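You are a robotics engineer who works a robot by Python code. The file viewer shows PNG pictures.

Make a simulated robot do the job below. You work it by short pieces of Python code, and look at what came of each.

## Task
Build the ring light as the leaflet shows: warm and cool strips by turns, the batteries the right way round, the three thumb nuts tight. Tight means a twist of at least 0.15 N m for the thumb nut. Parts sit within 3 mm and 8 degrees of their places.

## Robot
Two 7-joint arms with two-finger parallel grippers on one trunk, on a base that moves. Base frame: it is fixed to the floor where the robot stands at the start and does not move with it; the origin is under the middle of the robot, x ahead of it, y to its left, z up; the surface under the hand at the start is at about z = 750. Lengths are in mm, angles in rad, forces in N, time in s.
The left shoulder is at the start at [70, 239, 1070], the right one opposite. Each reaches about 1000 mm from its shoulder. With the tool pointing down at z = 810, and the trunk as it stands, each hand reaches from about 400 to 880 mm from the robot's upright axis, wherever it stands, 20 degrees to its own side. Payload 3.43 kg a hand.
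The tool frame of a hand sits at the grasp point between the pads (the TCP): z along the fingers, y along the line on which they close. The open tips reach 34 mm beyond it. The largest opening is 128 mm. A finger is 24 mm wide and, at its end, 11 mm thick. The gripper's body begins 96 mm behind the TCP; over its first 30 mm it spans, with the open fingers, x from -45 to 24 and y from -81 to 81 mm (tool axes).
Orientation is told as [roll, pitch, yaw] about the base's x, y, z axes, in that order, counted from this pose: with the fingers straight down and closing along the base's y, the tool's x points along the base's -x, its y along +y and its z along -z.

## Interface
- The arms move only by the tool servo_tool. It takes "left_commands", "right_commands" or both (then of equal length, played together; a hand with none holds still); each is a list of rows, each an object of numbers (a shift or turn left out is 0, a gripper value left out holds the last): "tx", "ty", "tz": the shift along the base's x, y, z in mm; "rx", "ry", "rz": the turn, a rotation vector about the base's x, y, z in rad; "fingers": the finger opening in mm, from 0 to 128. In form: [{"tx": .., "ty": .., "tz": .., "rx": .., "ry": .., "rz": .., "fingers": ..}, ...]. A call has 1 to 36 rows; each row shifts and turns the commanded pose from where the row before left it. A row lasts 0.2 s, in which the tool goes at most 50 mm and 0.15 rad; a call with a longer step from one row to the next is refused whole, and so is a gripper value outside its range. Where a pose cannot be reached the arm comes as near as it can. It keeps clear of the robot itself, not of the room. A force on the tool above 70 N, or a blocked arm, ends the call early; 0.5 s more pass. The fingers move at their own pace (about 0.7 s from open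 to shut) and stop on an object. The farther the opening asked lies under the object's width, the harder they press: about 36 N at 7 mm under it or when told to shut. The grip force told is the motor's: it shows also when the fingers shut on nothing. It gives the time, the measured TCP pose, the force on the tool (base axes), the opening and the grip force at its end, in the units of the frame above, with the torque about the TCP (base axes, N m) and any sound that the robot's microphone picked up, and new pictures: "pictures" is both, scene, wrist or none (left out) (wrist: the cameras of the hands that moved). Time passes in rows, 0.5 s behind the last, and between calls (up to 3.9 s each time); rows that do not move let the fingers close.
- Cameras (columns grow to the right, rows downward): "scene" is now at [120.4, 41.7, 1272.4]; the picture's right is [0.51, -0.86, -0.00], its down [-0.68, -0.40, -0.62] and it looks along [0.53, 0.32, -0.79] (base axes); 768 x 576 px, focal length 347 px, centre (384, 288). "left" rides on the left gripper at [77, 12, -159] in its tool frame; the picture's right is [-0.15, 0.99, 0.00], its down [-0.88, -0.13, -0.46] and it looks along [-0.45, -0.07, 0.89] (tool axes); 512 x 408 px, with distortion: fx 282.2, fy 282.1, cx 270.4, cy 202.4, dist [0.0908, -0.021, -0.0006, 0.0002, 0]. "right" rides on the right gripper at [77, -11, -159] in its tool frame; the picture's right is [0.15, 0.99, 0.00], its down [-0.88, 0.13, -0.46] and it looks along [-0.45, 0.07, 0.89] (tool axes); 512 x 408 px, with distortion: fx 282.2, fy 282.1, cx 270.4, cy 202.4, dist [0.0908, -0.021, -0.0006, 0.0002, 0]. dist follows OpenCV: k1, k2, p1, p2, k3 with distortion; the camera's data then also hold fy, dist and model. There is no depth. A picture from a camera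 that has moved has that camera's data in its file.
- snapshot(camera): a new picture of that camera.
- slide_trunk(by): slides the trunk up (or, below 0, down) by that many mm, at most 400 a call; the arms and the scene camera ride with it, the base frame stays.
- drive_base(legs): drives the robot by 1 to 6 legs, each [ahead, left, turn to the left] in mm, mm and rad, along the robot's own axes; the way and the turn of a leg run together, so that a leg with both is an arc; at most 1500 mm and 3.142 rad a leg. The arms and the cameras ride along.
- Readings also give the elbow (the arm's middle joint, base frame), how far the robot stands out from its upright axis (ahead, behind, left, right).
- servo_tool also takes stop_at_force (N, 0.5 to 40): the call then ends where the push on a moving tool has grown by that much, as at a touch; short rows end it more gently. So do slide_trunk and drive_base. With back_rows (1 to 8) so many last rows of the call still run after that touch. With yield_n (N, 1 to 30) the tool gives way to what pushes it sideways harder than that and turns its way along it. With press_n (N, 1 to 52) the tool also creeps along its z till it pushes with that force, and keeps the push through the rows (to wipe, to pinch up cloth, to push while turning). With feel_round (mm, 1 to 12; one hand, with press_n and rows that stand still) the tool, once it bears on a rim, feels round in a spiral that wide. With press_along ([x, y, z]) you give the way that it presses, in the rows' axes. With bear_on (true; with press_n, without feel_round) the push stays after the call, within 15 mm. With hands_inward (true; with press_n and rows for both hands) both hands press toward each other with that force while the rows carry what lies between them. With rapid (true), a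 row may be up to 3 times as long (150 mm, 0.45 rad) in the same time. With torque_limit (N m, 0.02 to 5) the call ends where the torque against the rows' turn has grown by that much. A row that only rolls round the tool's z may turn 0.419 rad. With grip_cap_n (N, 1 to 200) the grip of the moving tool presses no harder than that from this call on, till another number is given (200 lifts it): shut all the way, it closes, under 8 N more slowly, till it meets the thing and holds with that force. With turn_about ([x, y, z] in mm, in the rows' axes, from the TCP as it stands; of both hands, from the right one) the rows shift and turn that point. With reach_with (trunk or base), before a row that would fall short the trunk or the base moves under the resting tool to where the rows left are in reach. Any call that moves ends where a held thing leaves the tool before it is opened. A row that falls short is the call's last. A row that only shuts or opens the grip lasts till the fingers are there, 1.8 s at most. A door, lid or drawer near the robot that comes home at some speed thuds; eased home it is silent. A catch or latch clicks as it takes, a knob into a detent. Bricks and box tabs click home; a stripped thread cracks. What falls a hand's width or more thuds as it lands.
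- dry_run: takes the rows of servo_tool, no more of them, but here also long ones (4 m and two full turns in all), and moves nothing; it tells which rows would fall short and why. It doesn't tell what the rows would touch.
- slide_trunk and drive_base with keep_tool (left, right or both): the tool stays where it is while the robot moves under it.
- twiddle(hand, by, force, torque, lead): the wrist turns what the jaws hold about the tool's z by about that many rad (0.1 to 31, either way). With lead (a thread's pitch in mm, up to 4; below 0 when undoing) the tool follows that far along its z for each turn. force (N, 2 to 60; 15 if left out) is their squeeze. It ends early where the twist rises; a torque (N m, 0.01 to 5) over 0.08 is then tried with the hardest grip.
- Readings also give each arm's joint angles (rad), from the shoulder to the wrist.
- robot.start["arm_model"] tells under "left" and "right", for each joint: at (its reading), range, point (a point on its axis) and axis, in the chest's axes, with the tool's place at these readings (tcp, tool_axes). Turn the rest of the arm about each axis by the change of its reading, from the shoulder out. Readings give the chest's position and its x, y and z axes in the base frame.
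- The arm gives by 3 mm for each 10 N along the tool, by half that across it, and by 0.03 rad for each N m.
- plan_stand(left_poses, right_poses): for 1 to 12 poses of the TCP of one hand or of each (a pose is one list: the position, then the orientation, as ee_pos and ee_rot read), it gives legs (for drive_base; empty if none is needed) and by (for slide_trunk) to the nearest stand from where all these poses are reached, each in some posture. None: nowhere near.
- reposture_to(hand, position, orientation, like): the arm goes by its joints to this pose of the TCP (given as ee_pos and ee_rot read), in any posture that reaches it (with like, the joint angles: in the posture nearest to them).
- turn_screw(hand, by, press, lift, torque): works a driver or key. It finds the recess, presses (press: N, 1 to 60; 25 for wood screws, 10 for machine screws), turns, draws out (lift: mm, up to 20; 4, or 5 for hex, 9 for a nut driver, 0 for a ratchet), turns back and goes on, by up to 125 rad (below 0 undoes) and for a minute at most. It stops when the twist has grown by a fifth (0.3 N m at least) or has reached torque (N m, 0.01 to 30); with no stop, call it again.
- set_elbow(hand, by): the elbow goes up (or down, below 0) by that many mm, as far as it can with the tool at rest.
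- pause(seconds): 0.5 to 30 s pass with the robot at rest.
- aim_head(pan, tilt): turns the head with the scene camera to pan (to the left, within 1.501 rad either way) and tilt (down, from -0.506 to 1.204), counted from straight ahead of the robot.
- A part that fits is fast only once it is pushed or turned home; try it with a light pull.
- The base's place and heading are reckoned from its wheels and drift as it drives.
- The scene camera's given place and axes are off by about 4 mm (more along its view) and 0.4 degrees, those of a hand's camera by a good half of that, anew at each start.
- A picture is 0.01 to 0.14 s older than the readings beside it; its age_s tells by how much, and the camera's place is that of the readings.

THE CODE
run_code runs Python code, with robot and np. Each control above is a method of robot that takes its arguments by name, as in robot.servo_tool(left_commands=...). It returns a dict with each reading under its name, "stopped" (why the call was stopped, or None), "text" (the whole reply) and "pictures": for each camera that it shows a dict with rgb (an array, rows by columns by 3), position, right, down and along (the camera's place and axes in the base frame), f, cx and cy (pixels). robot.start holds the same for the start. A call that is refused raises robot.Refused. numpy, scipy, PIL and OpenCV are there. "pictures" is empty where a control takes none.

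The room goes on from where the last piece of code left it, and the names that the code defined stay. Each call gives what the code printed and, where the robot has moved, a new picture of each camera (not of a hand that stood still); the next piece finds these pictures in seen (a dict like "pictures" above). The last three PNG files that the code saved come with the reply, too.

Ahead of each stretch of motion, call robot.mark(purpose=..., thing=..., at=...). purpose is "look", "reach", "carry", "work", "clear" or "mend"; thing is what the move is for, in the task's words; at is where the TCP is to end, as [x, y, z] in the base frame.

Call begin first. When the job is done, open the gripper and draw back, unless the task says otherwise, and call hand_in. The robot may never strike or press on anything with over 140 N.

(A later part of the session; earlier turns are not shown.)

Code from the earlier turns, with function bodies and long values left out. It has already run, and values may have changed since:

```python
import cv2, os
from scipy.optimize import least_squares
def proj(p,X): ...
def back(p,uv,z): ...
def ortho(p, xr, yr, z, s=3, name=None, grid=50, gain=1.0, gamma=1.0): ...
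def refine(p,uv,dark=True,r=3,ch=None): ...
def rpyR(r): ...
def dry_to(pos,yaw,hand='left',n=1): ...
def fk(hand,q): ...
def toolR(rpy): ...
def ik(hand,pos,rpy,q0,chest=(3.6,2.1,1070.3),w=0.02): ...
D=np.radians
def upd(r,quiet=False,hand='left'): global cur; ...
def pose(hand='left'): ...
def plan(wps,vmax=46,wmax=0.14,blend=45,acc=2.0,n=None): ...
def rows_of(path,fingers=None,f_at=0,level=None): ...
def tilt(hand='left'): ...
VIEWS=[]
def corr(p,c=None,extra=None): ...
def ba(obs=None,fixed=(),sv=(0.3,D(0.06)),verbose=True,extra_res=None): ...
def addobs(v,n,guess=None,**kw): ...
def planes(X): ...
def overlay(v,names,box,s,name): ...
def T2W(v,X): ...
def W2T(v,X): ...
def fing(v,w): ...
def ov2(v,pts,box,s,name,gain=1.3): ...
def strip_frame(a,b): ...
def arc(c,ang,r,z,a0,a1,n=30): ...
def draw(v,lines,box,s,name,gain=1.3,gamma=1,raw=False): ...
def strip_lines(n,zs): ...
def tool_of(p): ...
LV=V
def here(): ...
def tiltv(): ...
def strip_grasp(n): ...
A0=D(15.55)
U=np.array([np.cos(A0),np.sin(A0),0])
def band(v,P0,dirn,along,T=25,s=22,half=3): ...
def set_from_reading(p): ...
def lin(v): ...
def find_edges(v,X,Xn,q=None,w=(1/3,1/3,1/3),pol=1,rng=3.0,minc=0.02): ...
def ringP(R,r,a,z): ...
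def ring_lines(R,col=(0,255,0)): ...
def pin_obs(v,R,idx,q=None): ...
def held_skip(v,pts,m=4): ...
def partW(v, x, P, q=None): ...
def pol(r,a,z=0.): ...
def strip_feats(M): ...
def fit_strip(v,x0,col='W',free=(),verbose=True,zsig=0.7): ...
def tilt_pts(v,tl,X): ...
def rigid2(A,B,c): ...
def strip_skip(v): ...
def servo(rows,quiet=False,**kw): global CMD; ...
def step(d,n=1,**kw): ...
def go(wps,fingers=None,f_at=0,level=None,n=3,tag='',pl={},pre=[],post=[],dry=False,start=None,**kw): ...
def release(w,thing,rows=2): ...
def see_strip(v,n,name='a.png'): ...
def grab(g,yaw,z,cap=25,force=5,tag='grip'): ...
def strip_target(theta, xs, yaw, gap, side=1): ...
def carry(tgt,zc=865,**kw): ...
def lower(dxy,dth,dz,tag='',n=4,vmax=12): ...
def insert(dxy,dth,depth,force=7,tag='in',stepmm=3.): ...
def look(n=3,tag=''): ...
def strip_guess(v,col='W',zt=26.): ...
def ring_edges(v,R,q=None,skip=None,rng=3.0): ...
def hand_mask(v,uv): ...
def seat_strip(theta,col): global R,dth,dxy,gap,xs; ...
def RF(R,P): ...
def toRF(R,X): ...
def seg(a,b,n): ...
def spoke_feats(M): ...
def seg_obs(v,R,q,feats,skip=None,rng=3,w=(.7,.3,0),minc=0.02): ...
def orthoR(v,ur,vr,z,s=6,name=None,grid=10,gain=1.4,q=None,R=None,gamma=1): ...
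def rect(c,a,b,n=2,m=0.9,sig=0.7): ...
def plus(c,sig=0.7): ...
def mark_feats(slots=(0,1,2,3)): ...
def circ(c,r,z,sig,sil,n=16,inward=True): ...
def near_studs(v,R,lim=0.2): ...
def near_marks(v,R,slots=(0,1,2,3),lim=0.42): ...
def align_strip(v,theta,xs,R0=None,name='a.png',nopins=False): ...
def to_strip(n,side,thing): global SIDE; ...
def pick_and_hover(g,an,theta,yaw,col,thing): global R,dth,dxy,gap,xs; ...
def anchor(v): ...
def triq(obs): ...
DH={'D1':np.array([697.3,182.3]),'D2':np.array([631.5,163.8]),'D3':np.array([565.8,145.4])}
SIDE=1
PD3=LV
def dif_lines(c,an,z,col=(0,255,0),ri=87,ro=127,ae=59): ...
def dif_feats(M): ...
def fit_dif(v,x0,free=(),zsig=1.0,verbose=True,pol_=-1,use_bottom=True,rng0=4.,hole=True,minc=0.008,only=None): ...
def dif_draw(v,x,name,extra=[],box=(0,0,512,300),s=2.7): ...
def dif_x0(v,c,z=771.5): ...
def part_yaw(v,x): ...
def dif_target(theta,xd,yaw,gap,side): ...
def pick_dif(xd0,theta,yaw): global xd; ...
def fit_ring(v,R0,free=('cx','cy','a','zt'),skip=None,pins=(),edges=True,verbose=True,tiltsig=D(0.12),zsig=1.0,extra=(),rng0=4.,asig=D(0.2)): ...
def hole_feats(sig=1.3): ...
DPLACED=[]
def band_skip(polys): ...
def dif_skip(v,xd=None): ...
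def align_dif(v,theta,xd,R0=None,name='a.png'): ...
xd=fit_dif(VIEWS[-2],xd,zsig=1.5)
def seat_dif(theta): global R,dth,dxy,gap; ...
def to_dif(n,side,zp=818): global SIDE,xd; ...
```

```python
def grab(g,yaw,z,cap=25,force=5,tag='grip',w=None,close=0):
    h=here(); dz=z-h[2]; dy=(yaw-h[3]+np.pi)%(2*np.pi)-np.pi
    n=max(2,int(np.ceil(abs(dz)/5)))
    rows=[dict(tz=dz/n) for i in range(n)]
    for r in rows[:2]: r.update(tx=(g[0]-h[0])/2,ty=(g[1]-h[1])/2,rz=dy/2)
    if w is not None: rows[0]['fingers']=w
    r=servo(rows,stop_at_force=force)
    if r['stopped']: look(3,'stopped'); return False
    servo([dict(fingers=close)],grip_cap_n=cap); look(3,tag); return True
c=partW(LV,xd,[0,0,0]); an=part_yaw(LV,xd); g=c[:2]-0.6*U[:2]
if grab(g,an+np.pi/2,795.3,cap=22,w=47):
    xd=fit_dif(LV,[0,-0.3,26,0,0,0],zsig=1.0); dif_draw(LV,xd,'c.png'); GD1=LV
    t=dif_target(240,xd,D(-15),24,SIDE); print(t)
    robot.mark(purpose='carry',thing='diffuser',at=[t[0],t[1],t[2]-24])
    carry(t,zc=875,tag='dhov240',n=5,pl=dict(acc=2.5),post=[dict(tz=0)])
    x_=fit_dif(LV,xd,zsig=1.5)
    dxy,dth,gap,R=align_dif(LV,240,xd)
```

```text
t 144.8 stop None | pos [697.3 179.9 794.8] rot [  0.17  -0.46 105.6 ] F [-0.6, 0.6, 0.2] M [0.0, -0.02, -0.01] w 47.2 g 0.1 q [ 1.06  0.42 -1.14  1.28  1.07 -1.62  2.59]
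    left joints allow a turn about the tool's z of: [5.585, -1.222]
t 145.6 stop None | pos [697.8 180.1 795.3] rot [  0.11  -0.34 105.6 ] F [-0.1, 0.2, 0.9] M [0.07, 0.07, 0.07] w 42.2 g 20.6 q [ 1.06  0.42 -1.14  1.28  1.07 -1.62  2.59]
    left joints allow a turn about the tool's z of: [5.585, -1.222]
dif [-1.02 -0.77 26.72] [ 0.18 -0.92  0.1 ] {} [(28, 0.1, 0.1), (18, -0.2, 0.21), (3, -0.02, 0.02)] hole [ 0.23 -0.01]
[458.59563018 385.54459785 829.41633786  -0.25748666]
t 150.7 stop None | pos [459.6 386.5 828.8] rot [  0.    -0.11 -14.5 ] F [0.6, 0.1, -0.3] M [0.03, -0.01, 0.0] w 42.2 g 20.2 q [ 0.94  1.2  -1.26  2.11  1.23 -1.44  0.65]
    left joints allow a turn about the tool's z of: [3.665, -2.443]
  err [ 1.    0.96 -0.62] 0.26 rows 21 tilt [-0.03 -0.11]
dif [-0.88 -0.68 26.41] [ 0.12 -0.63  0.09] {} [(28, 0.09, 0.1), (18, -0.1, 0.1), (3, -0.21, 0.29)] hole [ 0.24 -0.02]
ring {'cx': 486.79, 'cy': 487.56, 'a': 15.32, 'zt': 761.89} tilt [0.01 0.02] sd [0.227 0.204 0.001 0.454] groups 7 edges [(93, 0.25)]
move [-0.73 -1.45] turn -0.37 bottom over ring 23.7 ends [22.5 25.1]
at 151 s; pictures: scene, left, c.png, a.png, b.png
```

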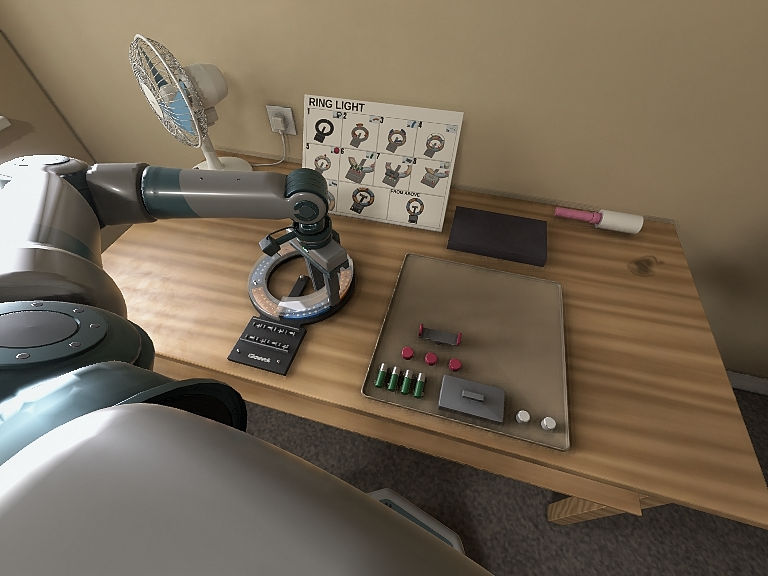

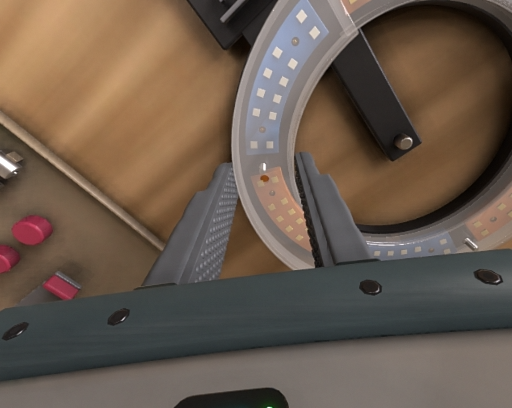

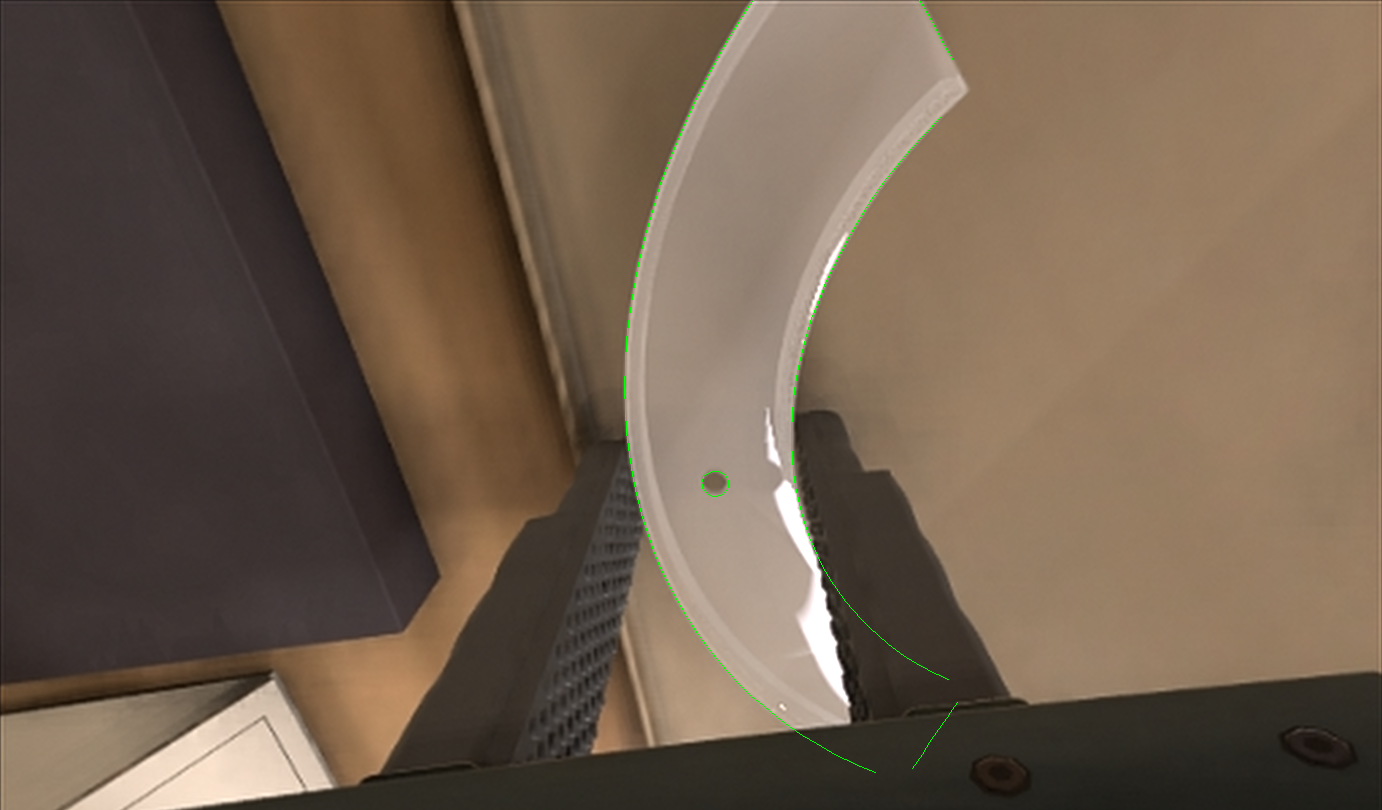

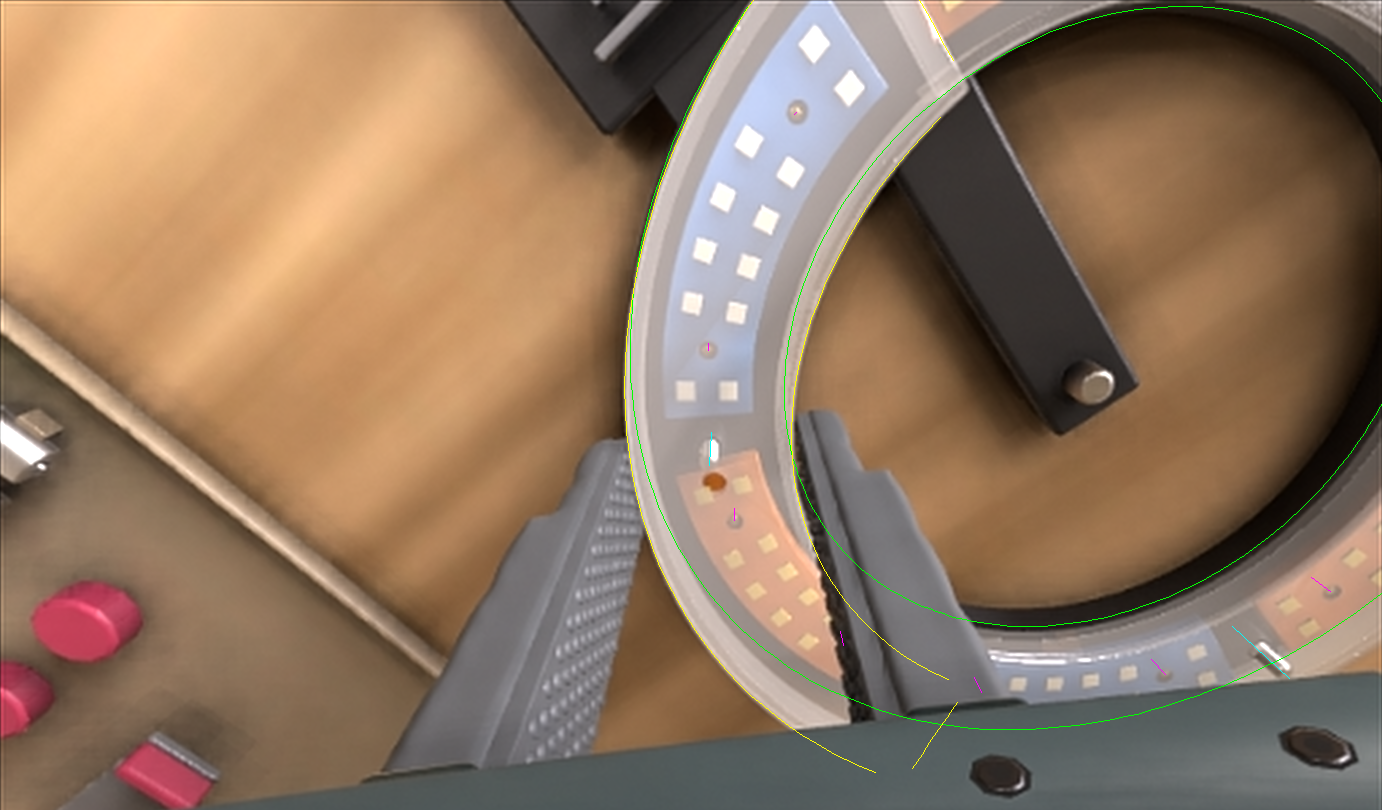

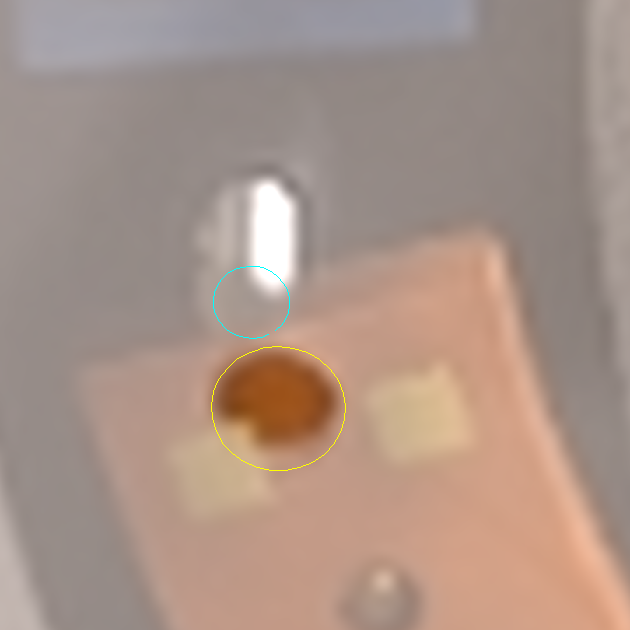

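```python
xd=(xd+x_)/2
lower(dxy,dth,-(gap-16.5),'dlow240',n=5)
dxy,dth,gap,R=align_dif(LV,240,xd,R0=R,name='c.png')
if np.linalg.norm(dxy)<2.2:
    insert(dxy,dth,gap+8,force=6,tag='din240')
    dxy,dth,gap,R=align_dif(LV,240,xd,R0=R)
```

```text
t 151.5 stop None | pos [459.7 384.6 821.3] rot [  0.     0.06 -15.07] F [0.6, 0.5, -0.4] M [-0.03, -0.01, -0.01] w 42.2 g 20.1 q [ 0.93  1.19 -1.26  2.1   1.22 -1.43  0.64]
    left joints allow a turn about the tool's z of: [3.665, -2.443]
  err [ 0.83 -0.45 -0.31] -0.2 rows 3 tilt [0.01 0.06]
ring {'cx': 486.51, 'cy': 487.37, 'a': 15.29, 'zt': 762.07} tilt [0.02 0.03] sd [0.23  0.204 0.002 0.462] groups 6 edges [(77, 0.28)]
move [-1.02  0.2 ] turn 0.21 bottom over ring 16.2 ends [14.9 17.6]
t 153.2 stop stopped in row 6 (left hand): the force on the tool changed by as much as was asked; the commanded pose now lies on the row's line, as far along as the tool got | pos [457.1 385.3 815.1] rot [  0.     0.06 -15.07] F [0.5, 0.2, -0.8] M [-0.01, -0.01, 0.03] w 42.2 g 20.5 q [ 0.92  1.19 -1.27  2.1   1.21 -1.42  0.64]
    left joints allow a turn about the tool's z of: [3.665, -2.443] | stopped in row 6 (left hand): the force on the tool changed by as much as was asked; the commanded pose now lies on the row's line, as far along as the tool got
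ring {'cx': 485.79, 'cy': 488.73, 'a': 15.31, 'zt': 761.22} tilt [0.04 0.01] sd [0.287 0.236 0.003 0.573] groups 5 edges [(65, 0.21)]
move [0.88 0.83] turn 0.22 bottom over ring 10.8 ends [ 9.6 12.3]
at 153 s; pictures: scene, left, c.png, a.png, b.png
```

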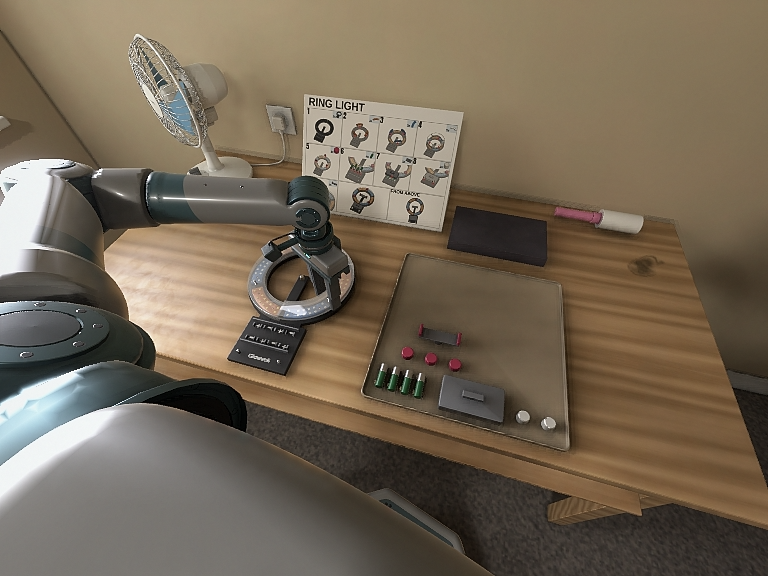

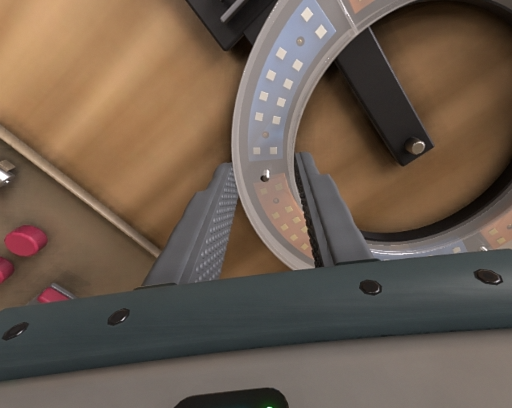

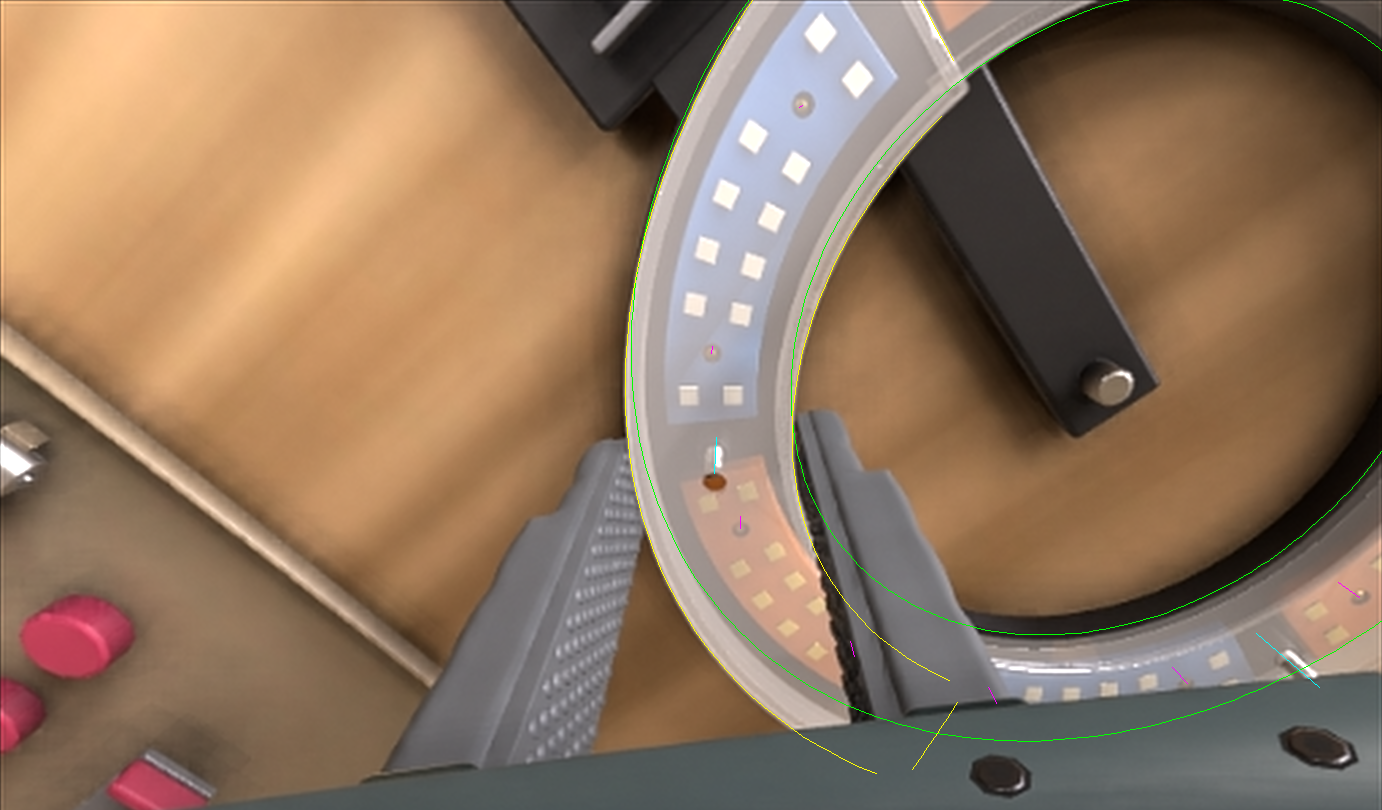

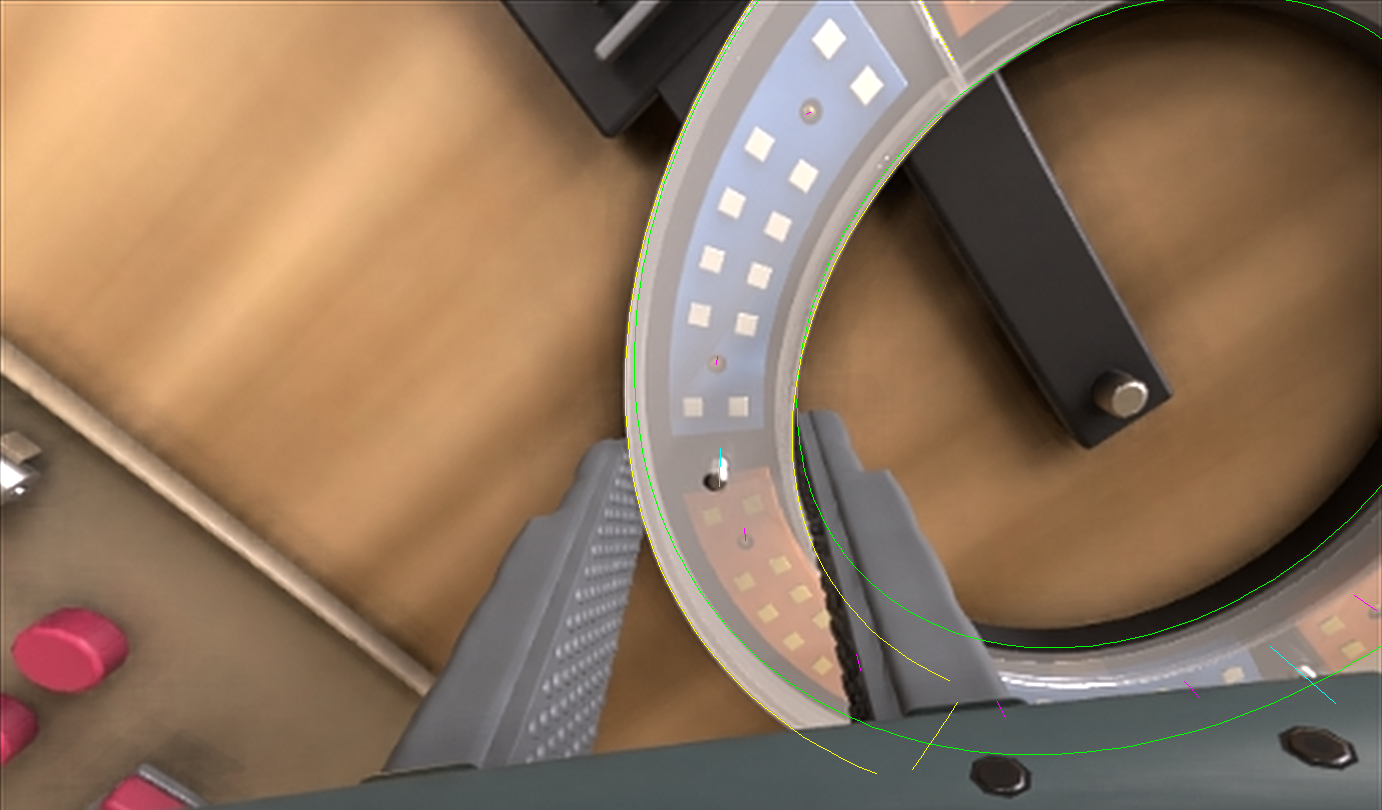

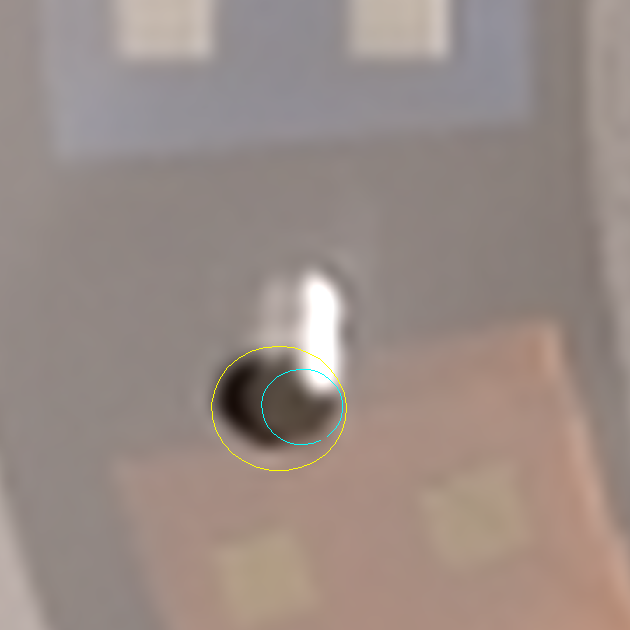

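```python
x_=fit_dif(LV,xd,zsig=1.5)
servo([dict(tx=dxy[0],ty=dxy[1],rz=dth,tz=0.3),dict(tz=0)]); look(4,'dfix240')
dxy,dth,gap,R=align_dif(LV,240,xd,R0=R,name='c.png')
if np.linalg.norm(dxy)<0.8:
    insert(dxy*0.5,0,gap+8,force=6,tag='din240b')
    dxy,dth,gap,R=align_dif(LV,240,xd,R0=R)
```

```text
dif [-1.03 -0.65 26.11] [ 0.24 -0.68  0.1 ] {} [(28, 0.1, 0.1), (18, 0.0, 0.0), (3, -0.31, 0.31)] hole [ 1.51 -0.04]
t 153.8 stop None | pos [457.4 385.2 815.4] rot [  0.     0.06 -15.07] F [-0.1, 0.5, -1.1] M [-0.06, 0.01, 0.01] w 42.2 g 20.4 q [ 0.92  1.19 -1.26  2.1   1.21 -1.42  0.64]
    left joints allow a turn about the tool's z of: [3.665, -2.443]
ring {'cx': 485.96, 'cy': 488.76, 'a': 15.3, 'zt': 761.19} tilt [0.04 0.  ] sd [0.288 0.238 0.003 0.576] groups 5 edges [(65, 0.2)]
move [0.74 0.97] turn 0.22 bottom over ring 11.2 ends [ 9.9 12.6]
at 154 s; pictures: scene, c.png, b.png
```

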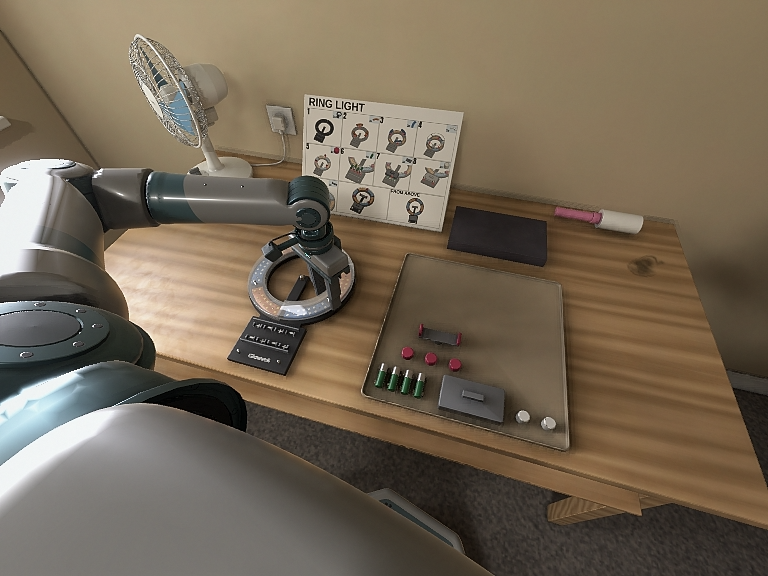

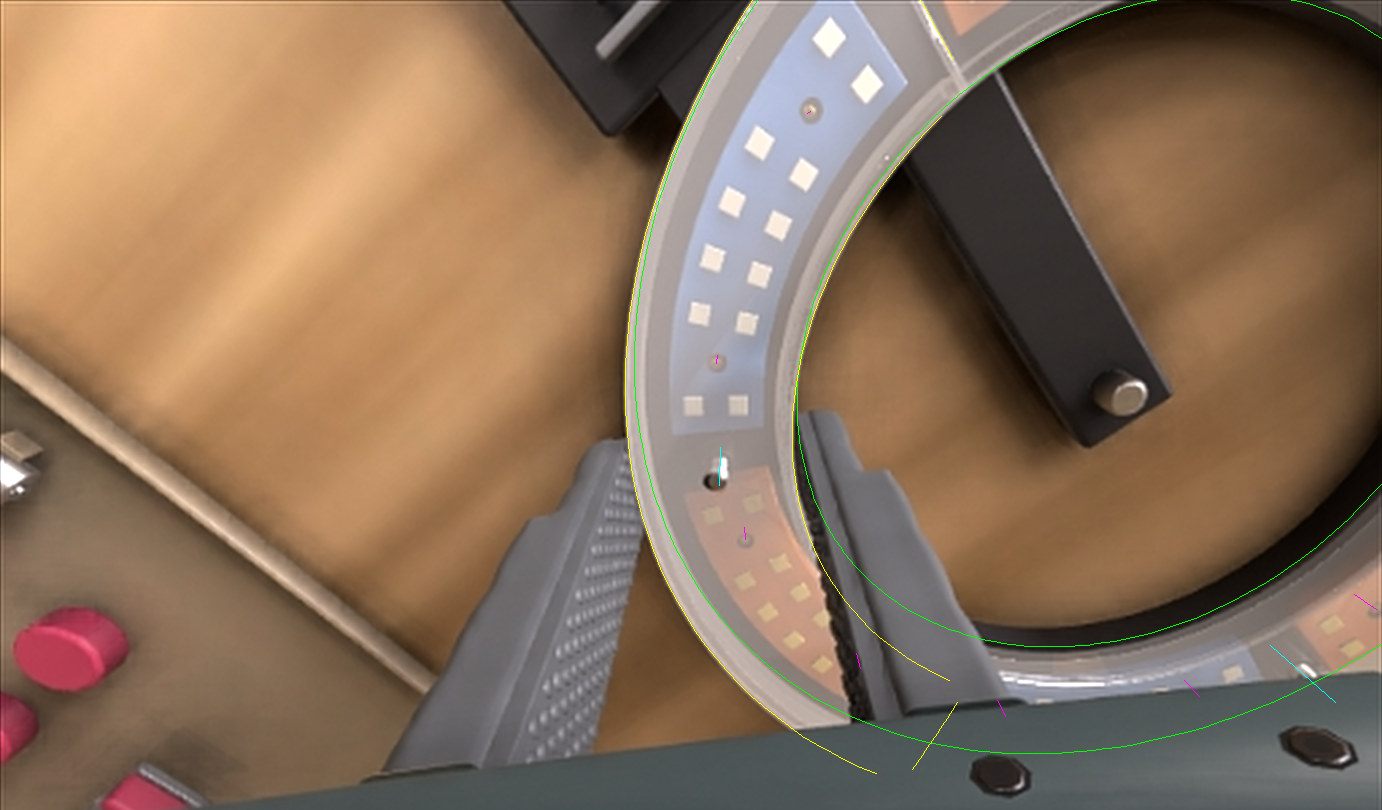

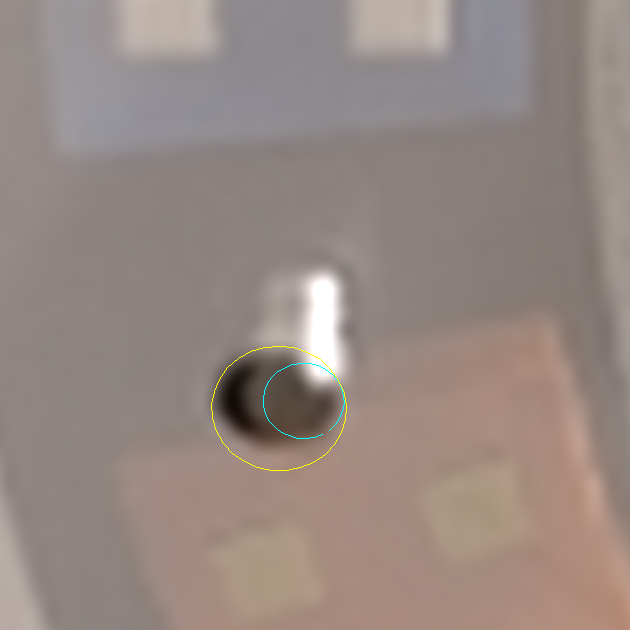

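```python
servo([dict(tx=dxy[0],ty=dxy[1],tz=0.),dict(tz=0)]); look(4,'dfix240')
dxy,dth,gap,R=align_dif(LV,240,xd,R0=R,name='c.png')
if np.linalg.norm(dxy)<0.8:
    insert(dxy*0,0,gap+8,force=6,tag='din240b')
    dxy,dth,gap,R=align_dif(LV,240,xd,R0=R)
```

```text
t 154.2 stop None | pos [458.3 385.1 816.1] rot [  0.     0.06 -15.07] F [-0.5, -0.6, -0.2] M [-0.01, 0.0, 0.02] w 42.2 g 20.0 q [ 0.92  1.19 -1.26  2.1   1.21 -1.42  0.64]
    left joints allow a turn about the tool's z of: [3.665, -2.443]
ring {'cx': 485.61, 'cy': 487.48, 'a': 15.3, 'zt': 761.66} tilt [0.04 0.01] sd [0.285 0.236 0.003 0.548] groups 5 edges [(65, 0.21)]
move [-0.5  -0.21] turn 0.22 bottom over ring 11.4 ends [10.1 12.9]
t 156.4 stop stopped in row 8 (left hand): the force on the tool changed by as much as was asked; the commanded pose now lies on the row's line, as far along as the tool got | pos [457.5 385.4 804.1] rot [  0.11  -0.06 -15.07] F [-1.1, -2.1, 0.1] M [0.0, -0.02, 0.0] w 42.2 g 20.4 q [ 0.9   1.18 -1.27  2.08  1.18 -1.4   0.63]
    left joints allow a turn about the tool's z of: [3.665, -2.443] | stopped in row 8 (left hand): the force on the tool changed by as much as was asked; the commanded pose now lies on the row's line, as far along as the tool got
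ring {'cx': 484.95, 'cy': 487.5, 'a': 15.29, 'zt': 762.05} tilt [0.04 0.01] sd [0.266 0.217 0.003 0.486] groups 5 edges [(65, 0.21)]
move [-0.45 -0.53] turn 0.21 bottom over ring -1.0 ends [-2.   0.4]
at 156 s; pictures: scene, left, c.png, a.png, b.png
```

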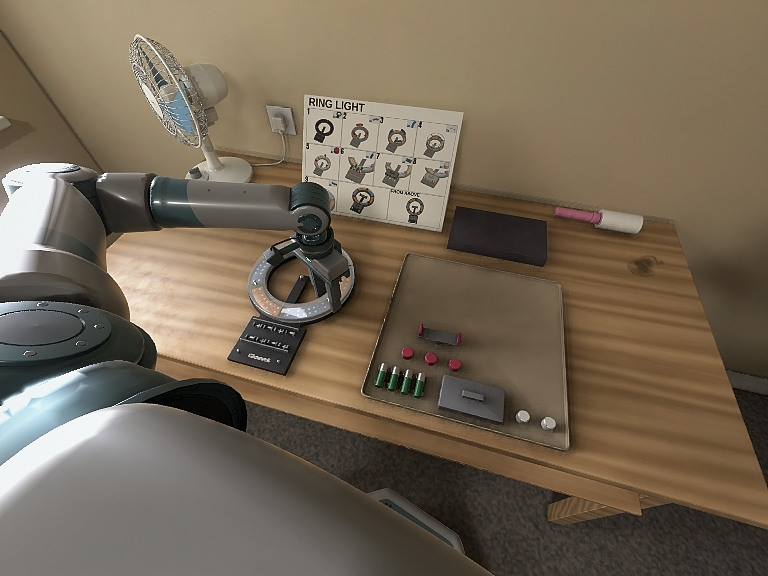

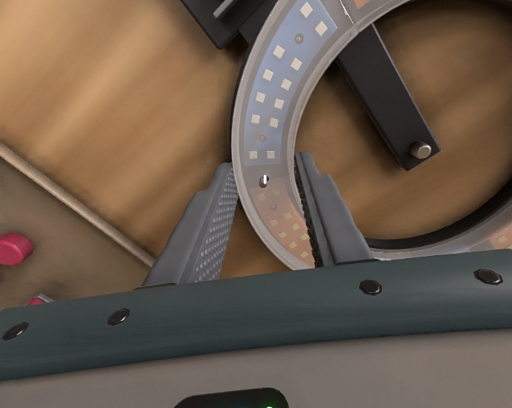

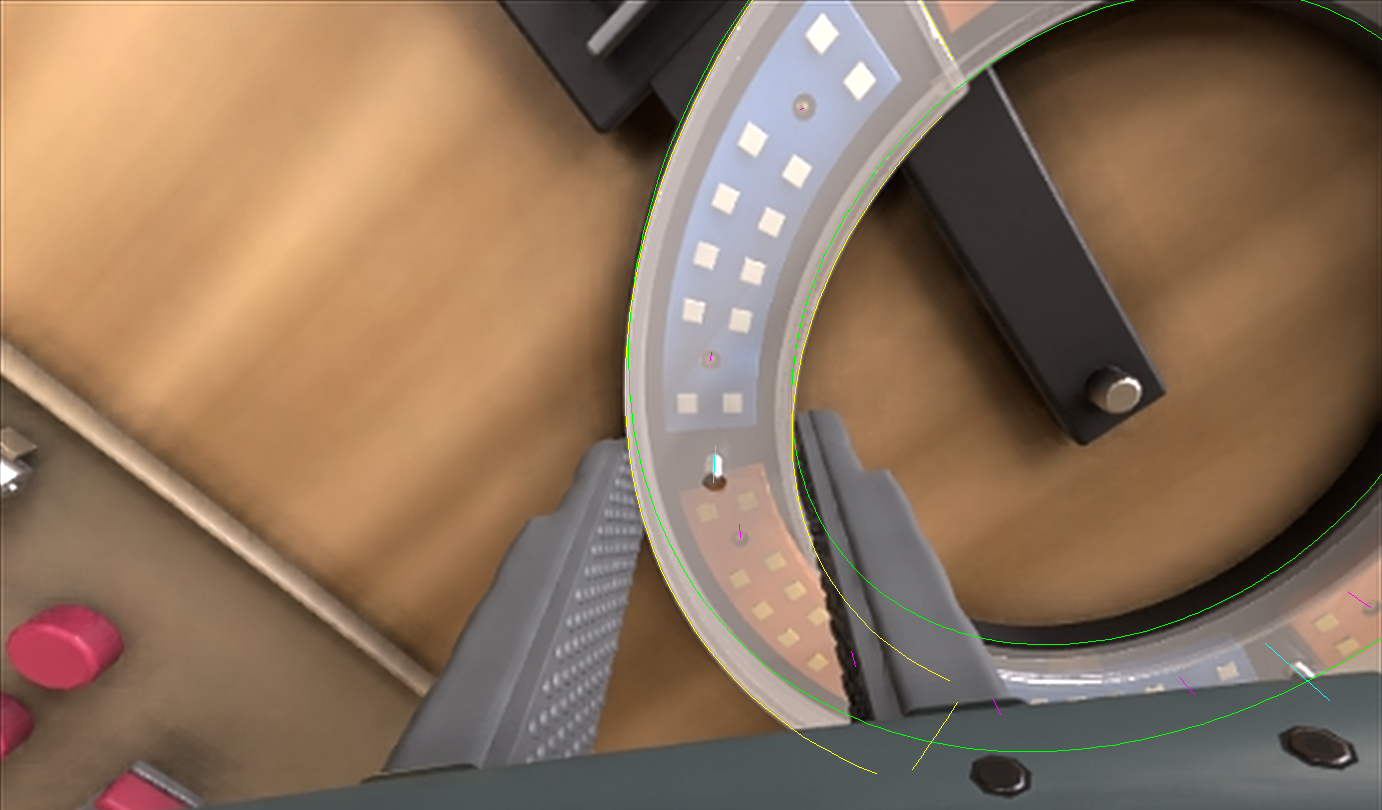

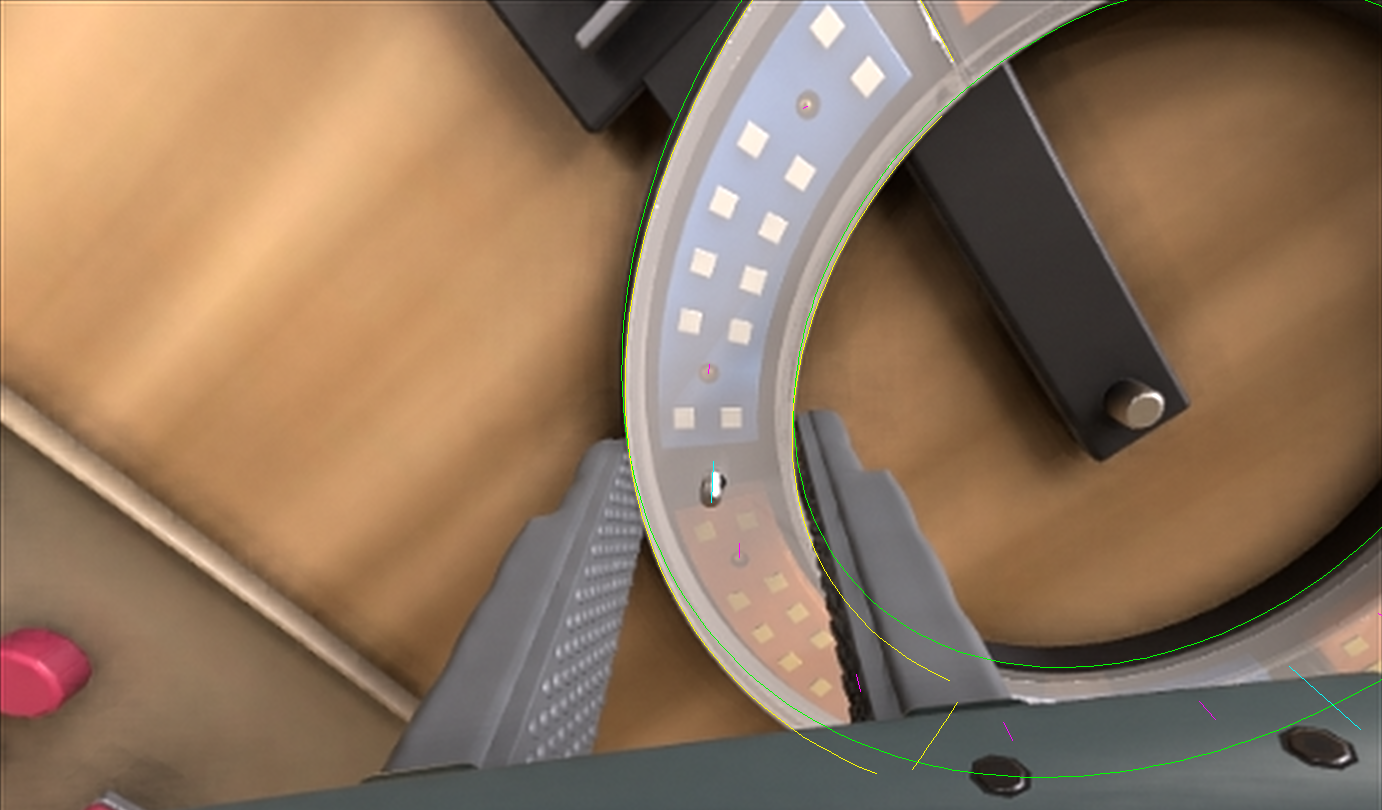

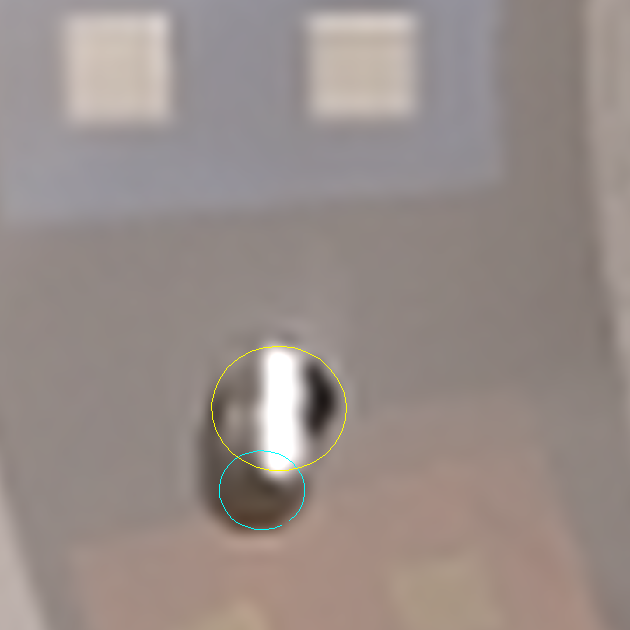

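```python
DPLACED.append(240)
ZF=754.
def cyl_sil(q,c,r,z0,z1,ch=1.0,n=48):
    th=np.linspace(0,2*np.pi,n,endpoint=False);cs=np.c_[np.cos(th),np.sin(th),0*th]
    X=np.array([c[0],c[1],0])+r*cs; fac=((q['position']-X)*cs).sum(1)
    sl=-fac/(q['position'][2]-z1)
    # far side: top edge (with chamfer); near side: bottom edge
    X[:,2]=np.where(fac<0,z1-ch,z0); return X,cs,fac
def fit_nut(views,c0,r=12.,H=14.,z0=ZF,free=(),w=(1,-1.6,0.3),verbose=True,minc=0.01,ch=1.0,pol_=-1,near=True):
    M=dict(x=c0[0],y=c0[1],r=r,H=H,z0=z0); keys=['x','y']+list(free)
    for it in range(4):
        ob=[]
        for v in views:
            q=v.get('qq') or corr(v); X,cs,fac=cyl_sil(q,(M['x'],M['y']),M['r'],M['z0'],M['z0']+M['H'],ch)
            u,n,ok=find_edges(v,X,X+cs,q,w=w,pol=pol_,rng=5 if it<2 else 2,minc=minc)
            if v.get('cam')=='left': ok&=~hand_mask(v,u)
            if not near: ok&=fac<0
            ob.append((q,u,n,ok,fac<0,cs))
        def f(y):
            m=dict(M);m.update(zip(keys,y));res=[]
            for q,u,n,ok,top,cs in ob:
                X=np.array([m['x'],m['y'],0])+m['r']*cs; X[:,2]=np.where(top,m['z0']+m['H']-ch,m['z0'])
                res.append(((proj(q,X)-u)*n).sum(1)[ok]/0.4)
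            return np.concatenate(res)
        s=least_squares(f,[M[k] for k in keys],loss='soft_l1');M.update(zip(keys,s.x))
    if verbose: print({k:round(float(M[k]),2) for k in keys},len(s.fun),(np.median(np.abs(s.fun))*.4).round(2))
    return M
byt={v['tag']:v for v in VIEWS}
GD3=VIEWS[[i for i,v in enumerate(VIEWS) if v is PD3][0]+1]
NUT={}
for n,u in(('N1',(93,108)),('N2',(122,175)),('N3',(143,228))):
    c=back(corr(PD3),u,768); print(n,c.round(1))
    for v in(PD3,GD3): M=fit_nut([v],c,free=('r','H'))
    NUT[n]=np.array([M['x'],M['y']])
draw(GD3,[(cyl_sil(corr(GD3),NUT[n],12,754,768)[0],(0,255,0)) for n in NUT],(20,70,180,280),6,'a.png',gain=1.1)
```

```text
N1 [443.8 170.3 768. ]
{'x': 441.74, 'y': 169.37, 'r': 11.04, 'H': 15.44} 37 0.22
{'x': 440.99, 'y': 168.88, 'r': 11.08, 'H': 14.89} 36 0.22
N2 [456.5 123.  768. ]
{'x': 453.88, 'y': 120.75, 'r': 11.22, 'H': 13.57} 40 0.14
{'x': 453.22, 'y': 120.17, 'r': 11.24, 'H': 13.42} 40 0.16
N3 [468.2  75.9 768. ]
{'x': 467.04, 'y': 72.88, 'r': 10.48, 'H': 14.62} 34 0.24
{'x': 466.53, 'y': 71.65, 'r': 11.3, 'H': 13.13} 43 0.18
at 156 s; pictures: a.png
```

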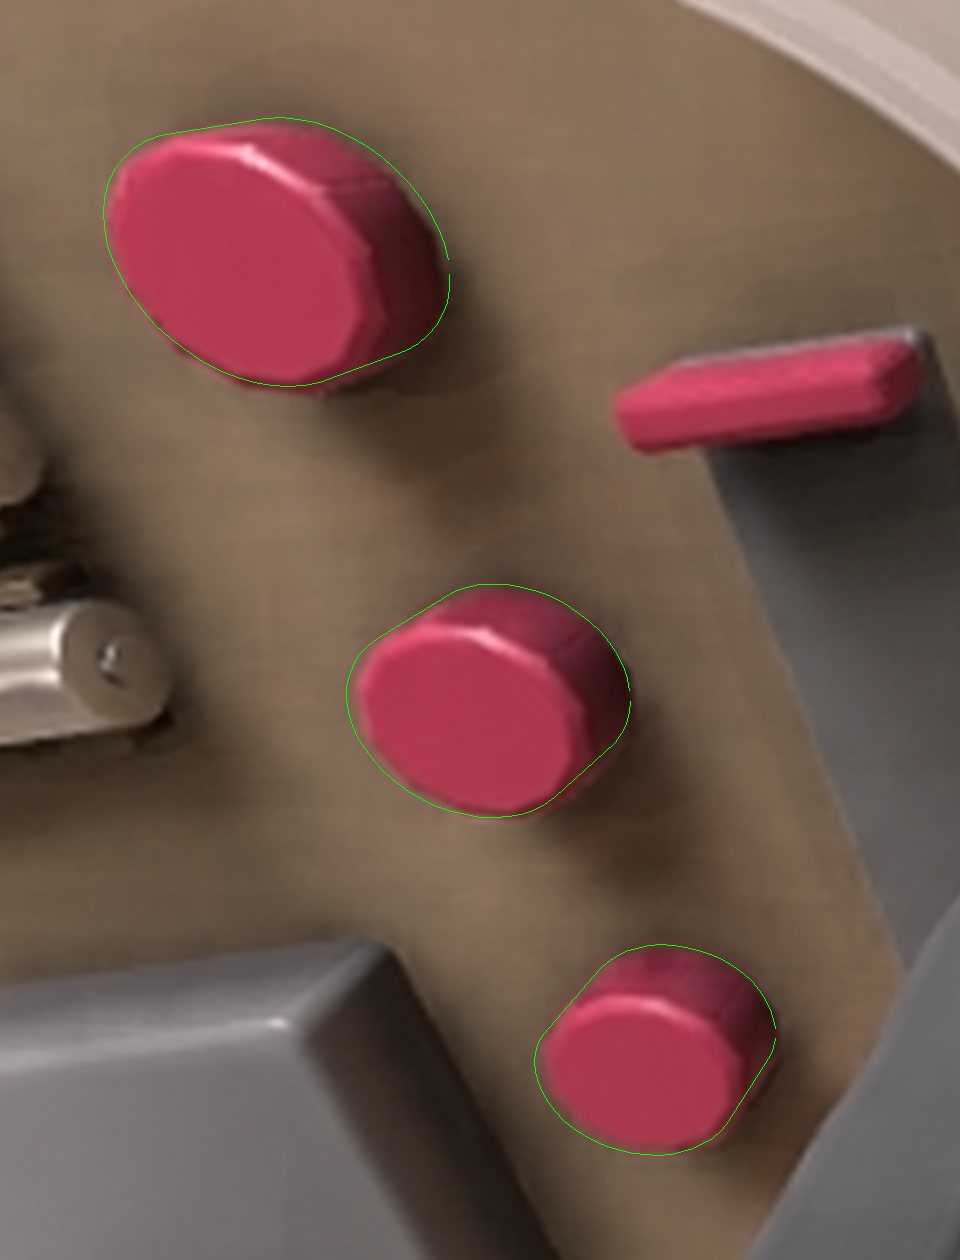

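```python
def contour(v,ch,thr,seed,rad=45,s=5):
    x0,y0=max(0,int(seed[0])-rad),max(0,int(seed[1])-rad); sub=ch[y0:int(seed[1])+rad,x0:int(seed[0])+rad]
    up=cv2.resize(sub.astype(np.float32),None,fx=s,fy=s,interpolation=cv2.INTER_CUBIC); m=(up>thr).astype(np.uint8)
    n,lab=cv2.connectedComponents(m); l=lab[int((seed[1]-y0+.5)*s),int((seed[0]-x0+.5)*s)]
    if l==0: return None
    cs,_=cv2.findContours((lab==l).astype(np.uint8),cv2.RETR_EXTERNAL,cv2.CHAIN_APPROX_NONE); c=max(cs,key=len)[::s,0,:].astype(float)
    c=(c+.5)/s-.5+[x0,y0]; ok=(c[:,0]>x0+1)&(c[:,1]>y0+1)&(c[:,0]<x0+sub.shape[1]-2)&(c[:,1]<y0+sub.shape[0]-2)
    return c[ok]
def hull_dist(u,pts):
    idx=cv2.convexHull(u.astype(np.float32),returnPoints=False,clockwise=False).ravel(); h=u[idx]
    e=np.roll(h,-1,0)-h; n=np.c_[e[:,1],-e[:,0]]; n/=np.linalg.norm(n,axis=1,keepdims=True)+1e-12
    if ((h.mean(0)-h[0])@n[0])>0: n=-n
    return ((pts[:,None]-h[None])*n[None]).sum(2).max(1)
def prism(c,r,H,a,n=12,ch=1.0,chb=0.5):
    th=a+np.arange(n)*2*np.pi/n; cs=np.c_[np.cos(th),np.sin(th),0*th]; c=np.asarray(c,float); up=np.array([0,0,1.])
    return np.vstack([c+(r-ch)*cs,c+r*cs-up*ch,c+r*cs-up*(H-chb),c+(r-chb)*cs-up*H])
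def red(v):
    a=v['rgbf']; return (a[...,0]-a[...,1])/(a[...,0]+a[...,1]+10)
NM=dict(r=12.,H=14.)
def fit_nut(v,c0,free=(),zsig=1.0,verbose=True,q=None,name=None,thr=0.33,a0=None):
    q=corr(v) if q is None else q; c0=np.array(c0,float)
    pts=contour(v,red(v),thr,proj(q,c0)); pts=pts[~hand_mask(v,pts)]
    best=None
    for a in (np.radians([0,10,20]) if a0 is None else [a0]):
        def f(y):
            m=dict(NM);m.update(zip(free,y[4:]))
            return np.r_[hull_dist(proj(q,prism(y[:3],m['r'],m['H'],y[3])),pts)/0.5,(y[2]-c0[2])/zsig]
        s=least_squares(f,np.r_[c0,a,[NM[k] for k in free]],loss='soft_l1',x_scale=np.r_[1,1,1,.1,[1]*len(free)],diff_step=None)
        if best is None or s.cost<best.cost: best=s
    s=best
    if verbose: print('nut',s.x[:3].round(2),'corner at',(np.degrees(s.x[3])%30).round(1),dict(zip(free,s.x[4:].round(2))),len(pts),(np.median(np.abs(s.fun))*.5).round(2),'tool',W2T(v,s.x[:3]).round(2))
    if name:
        m=dict(NM);m.update(zip(free,s.x[4:])); P=prism(s.x[:3],m['r'],m['H'],s.x[3]); u=proj(q,s.x[:3]).astype(int)
        draw(q,[(np.r_[P[k*12:k*12+12],P[k*12:k*12+1]],(0,255,0)) for k in(0,2)],(u[0]-40,u[1]-40,u[0]+40,u[1]+35),9,name,raw=True,gain=1.1)
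    return s.x[:4]
for n in NUT:
    for v in(PD3,GD3): x=fit_nut(v,[*NUT[n],768],free=('r','H'),zsig=0.3)
    NUT[n]=x[:2]
```

```text
nut [441.95 168.69 768.  ] corner at 18.1 {'r': np.float64(12.12), 'H': np.float64(11.62)} 121 0.11 tool [  54.78 -112.02   53.25]
nut [441.23 168.32 768.  ] corner at 16.1 {'r': np.float64(12.01), 'H': np.float64(12.48)} 142 0.11 tool [  56.56 -113.74   25.66]
nut [455.02 120.7  768.  ] corner at 13.9 {'r': np.float64(12.0), 'H': np.float64(12.0)} 101 0.16 tool [   5.05 -112.37   53.55]
nut [454.37 120.43 768.  ] corner at 14.5 {'r': np.float64(11.92), 'H': np.float64(12.5)} 114 0.17 tool [   6.9  -113.54   25.71]
nut [468.02  72.71 768.  ] corner at 15.2 {'r': np.float64(11.83), 'H': np.float64(12.86)} 55 0.13 tool [ -44.67 -112.78   53.84]
nut [467.61  72.46 768.  ] corner at 17.7 {'r': np.float64(11.92), 'H': np.float64(12.51)} 100 0.13 tool [ -42.86 -113.27   25.76]
at 156 s; pictures: none, as the robot has not moved
```

```python
release(52,'diffuser'); look(3,'rel240'); REL240=LV
SIDE=1
NUT={'N1':np.array([441.6,168.5]),'N2':np.array([454.7,120.5]),'N3':np.array([467.8,72.6])}
def to_nut(n,yaw,zc=860,f_at=3):
    h=here(); g=NUT[n]
    robot.mark(purpose='reach',thing='thumb nut',at=[g[0],g[1],792])
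    go([[h[0],h[1],zc,h[3]],[*g,zc,D(yaw)],[*g,812,D(yaw)]],fingers=35,f_at=f_at,tag='pre'+n,pl=dict(acc=2.5),post=[dict(tz=0)],n=5)
    return fit_nut(LV,[*g,768],zsig=2,name='a.png')
xn=to_nut('N1',0.5)
xn2=fit_nut(LV,[*NUT['N2'],768],zsig=2);xn3=fit_nut(LV,[*NUT['N3'],768],zsig=2)
print(np.linalg.norm(xn[:2]-xn2[:2]),np.linalg.norm(xn3[:2]-xn2[:2]))
```

```text
t 159.4 stop None | pos [441.4 166.4 811.8] rot [ 0.17 -0.4   0.11] F [0.2, 0.6, 0.1] M [-0.05, -0.03, 0.01] w 35.1 g 0.0 q [ 0.93  0.71 -1.32  2.21  1.07 -1.7   1.41]
    left joints allow a turn about the tool's z of: [4.887, -1.745]
  err [-0.2 -2.1 -0.2] -0.39 rows 10 tilt [ 0.17 -0.4 ]
nut [443.77 168.46 760.18] corner at 15.5 {} 104 0.31 tool [-2.01  1.9  51.64]
Traceback (most recent call last):
  File "code71", line 11, in <module>
    xn2=fit_nut(LV,[*NUT['N2'],768],zsig=2);xn3=fit_nut(LV,[*NUT['N3'],768],zsig=2)
  File "code70", line 23, in fit_nut
    pts=contour(v,red(v),thr,proj(q,c0)); pts=pts[~hand_mask(v,pts)]
                                                   ~~~~~~~~~^^^^^^^
  File "code44", line 3, in hand_mask
    q=corr(v); w=v.get('w',128)/2; bad=uv[:,1]>(302-uv[:,0]*0.107)-4
                                       ~~^^^^^
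TypeError: 'NoneType' object is not subscriptable
at 159 s; pictures: scene, left, a.png
```

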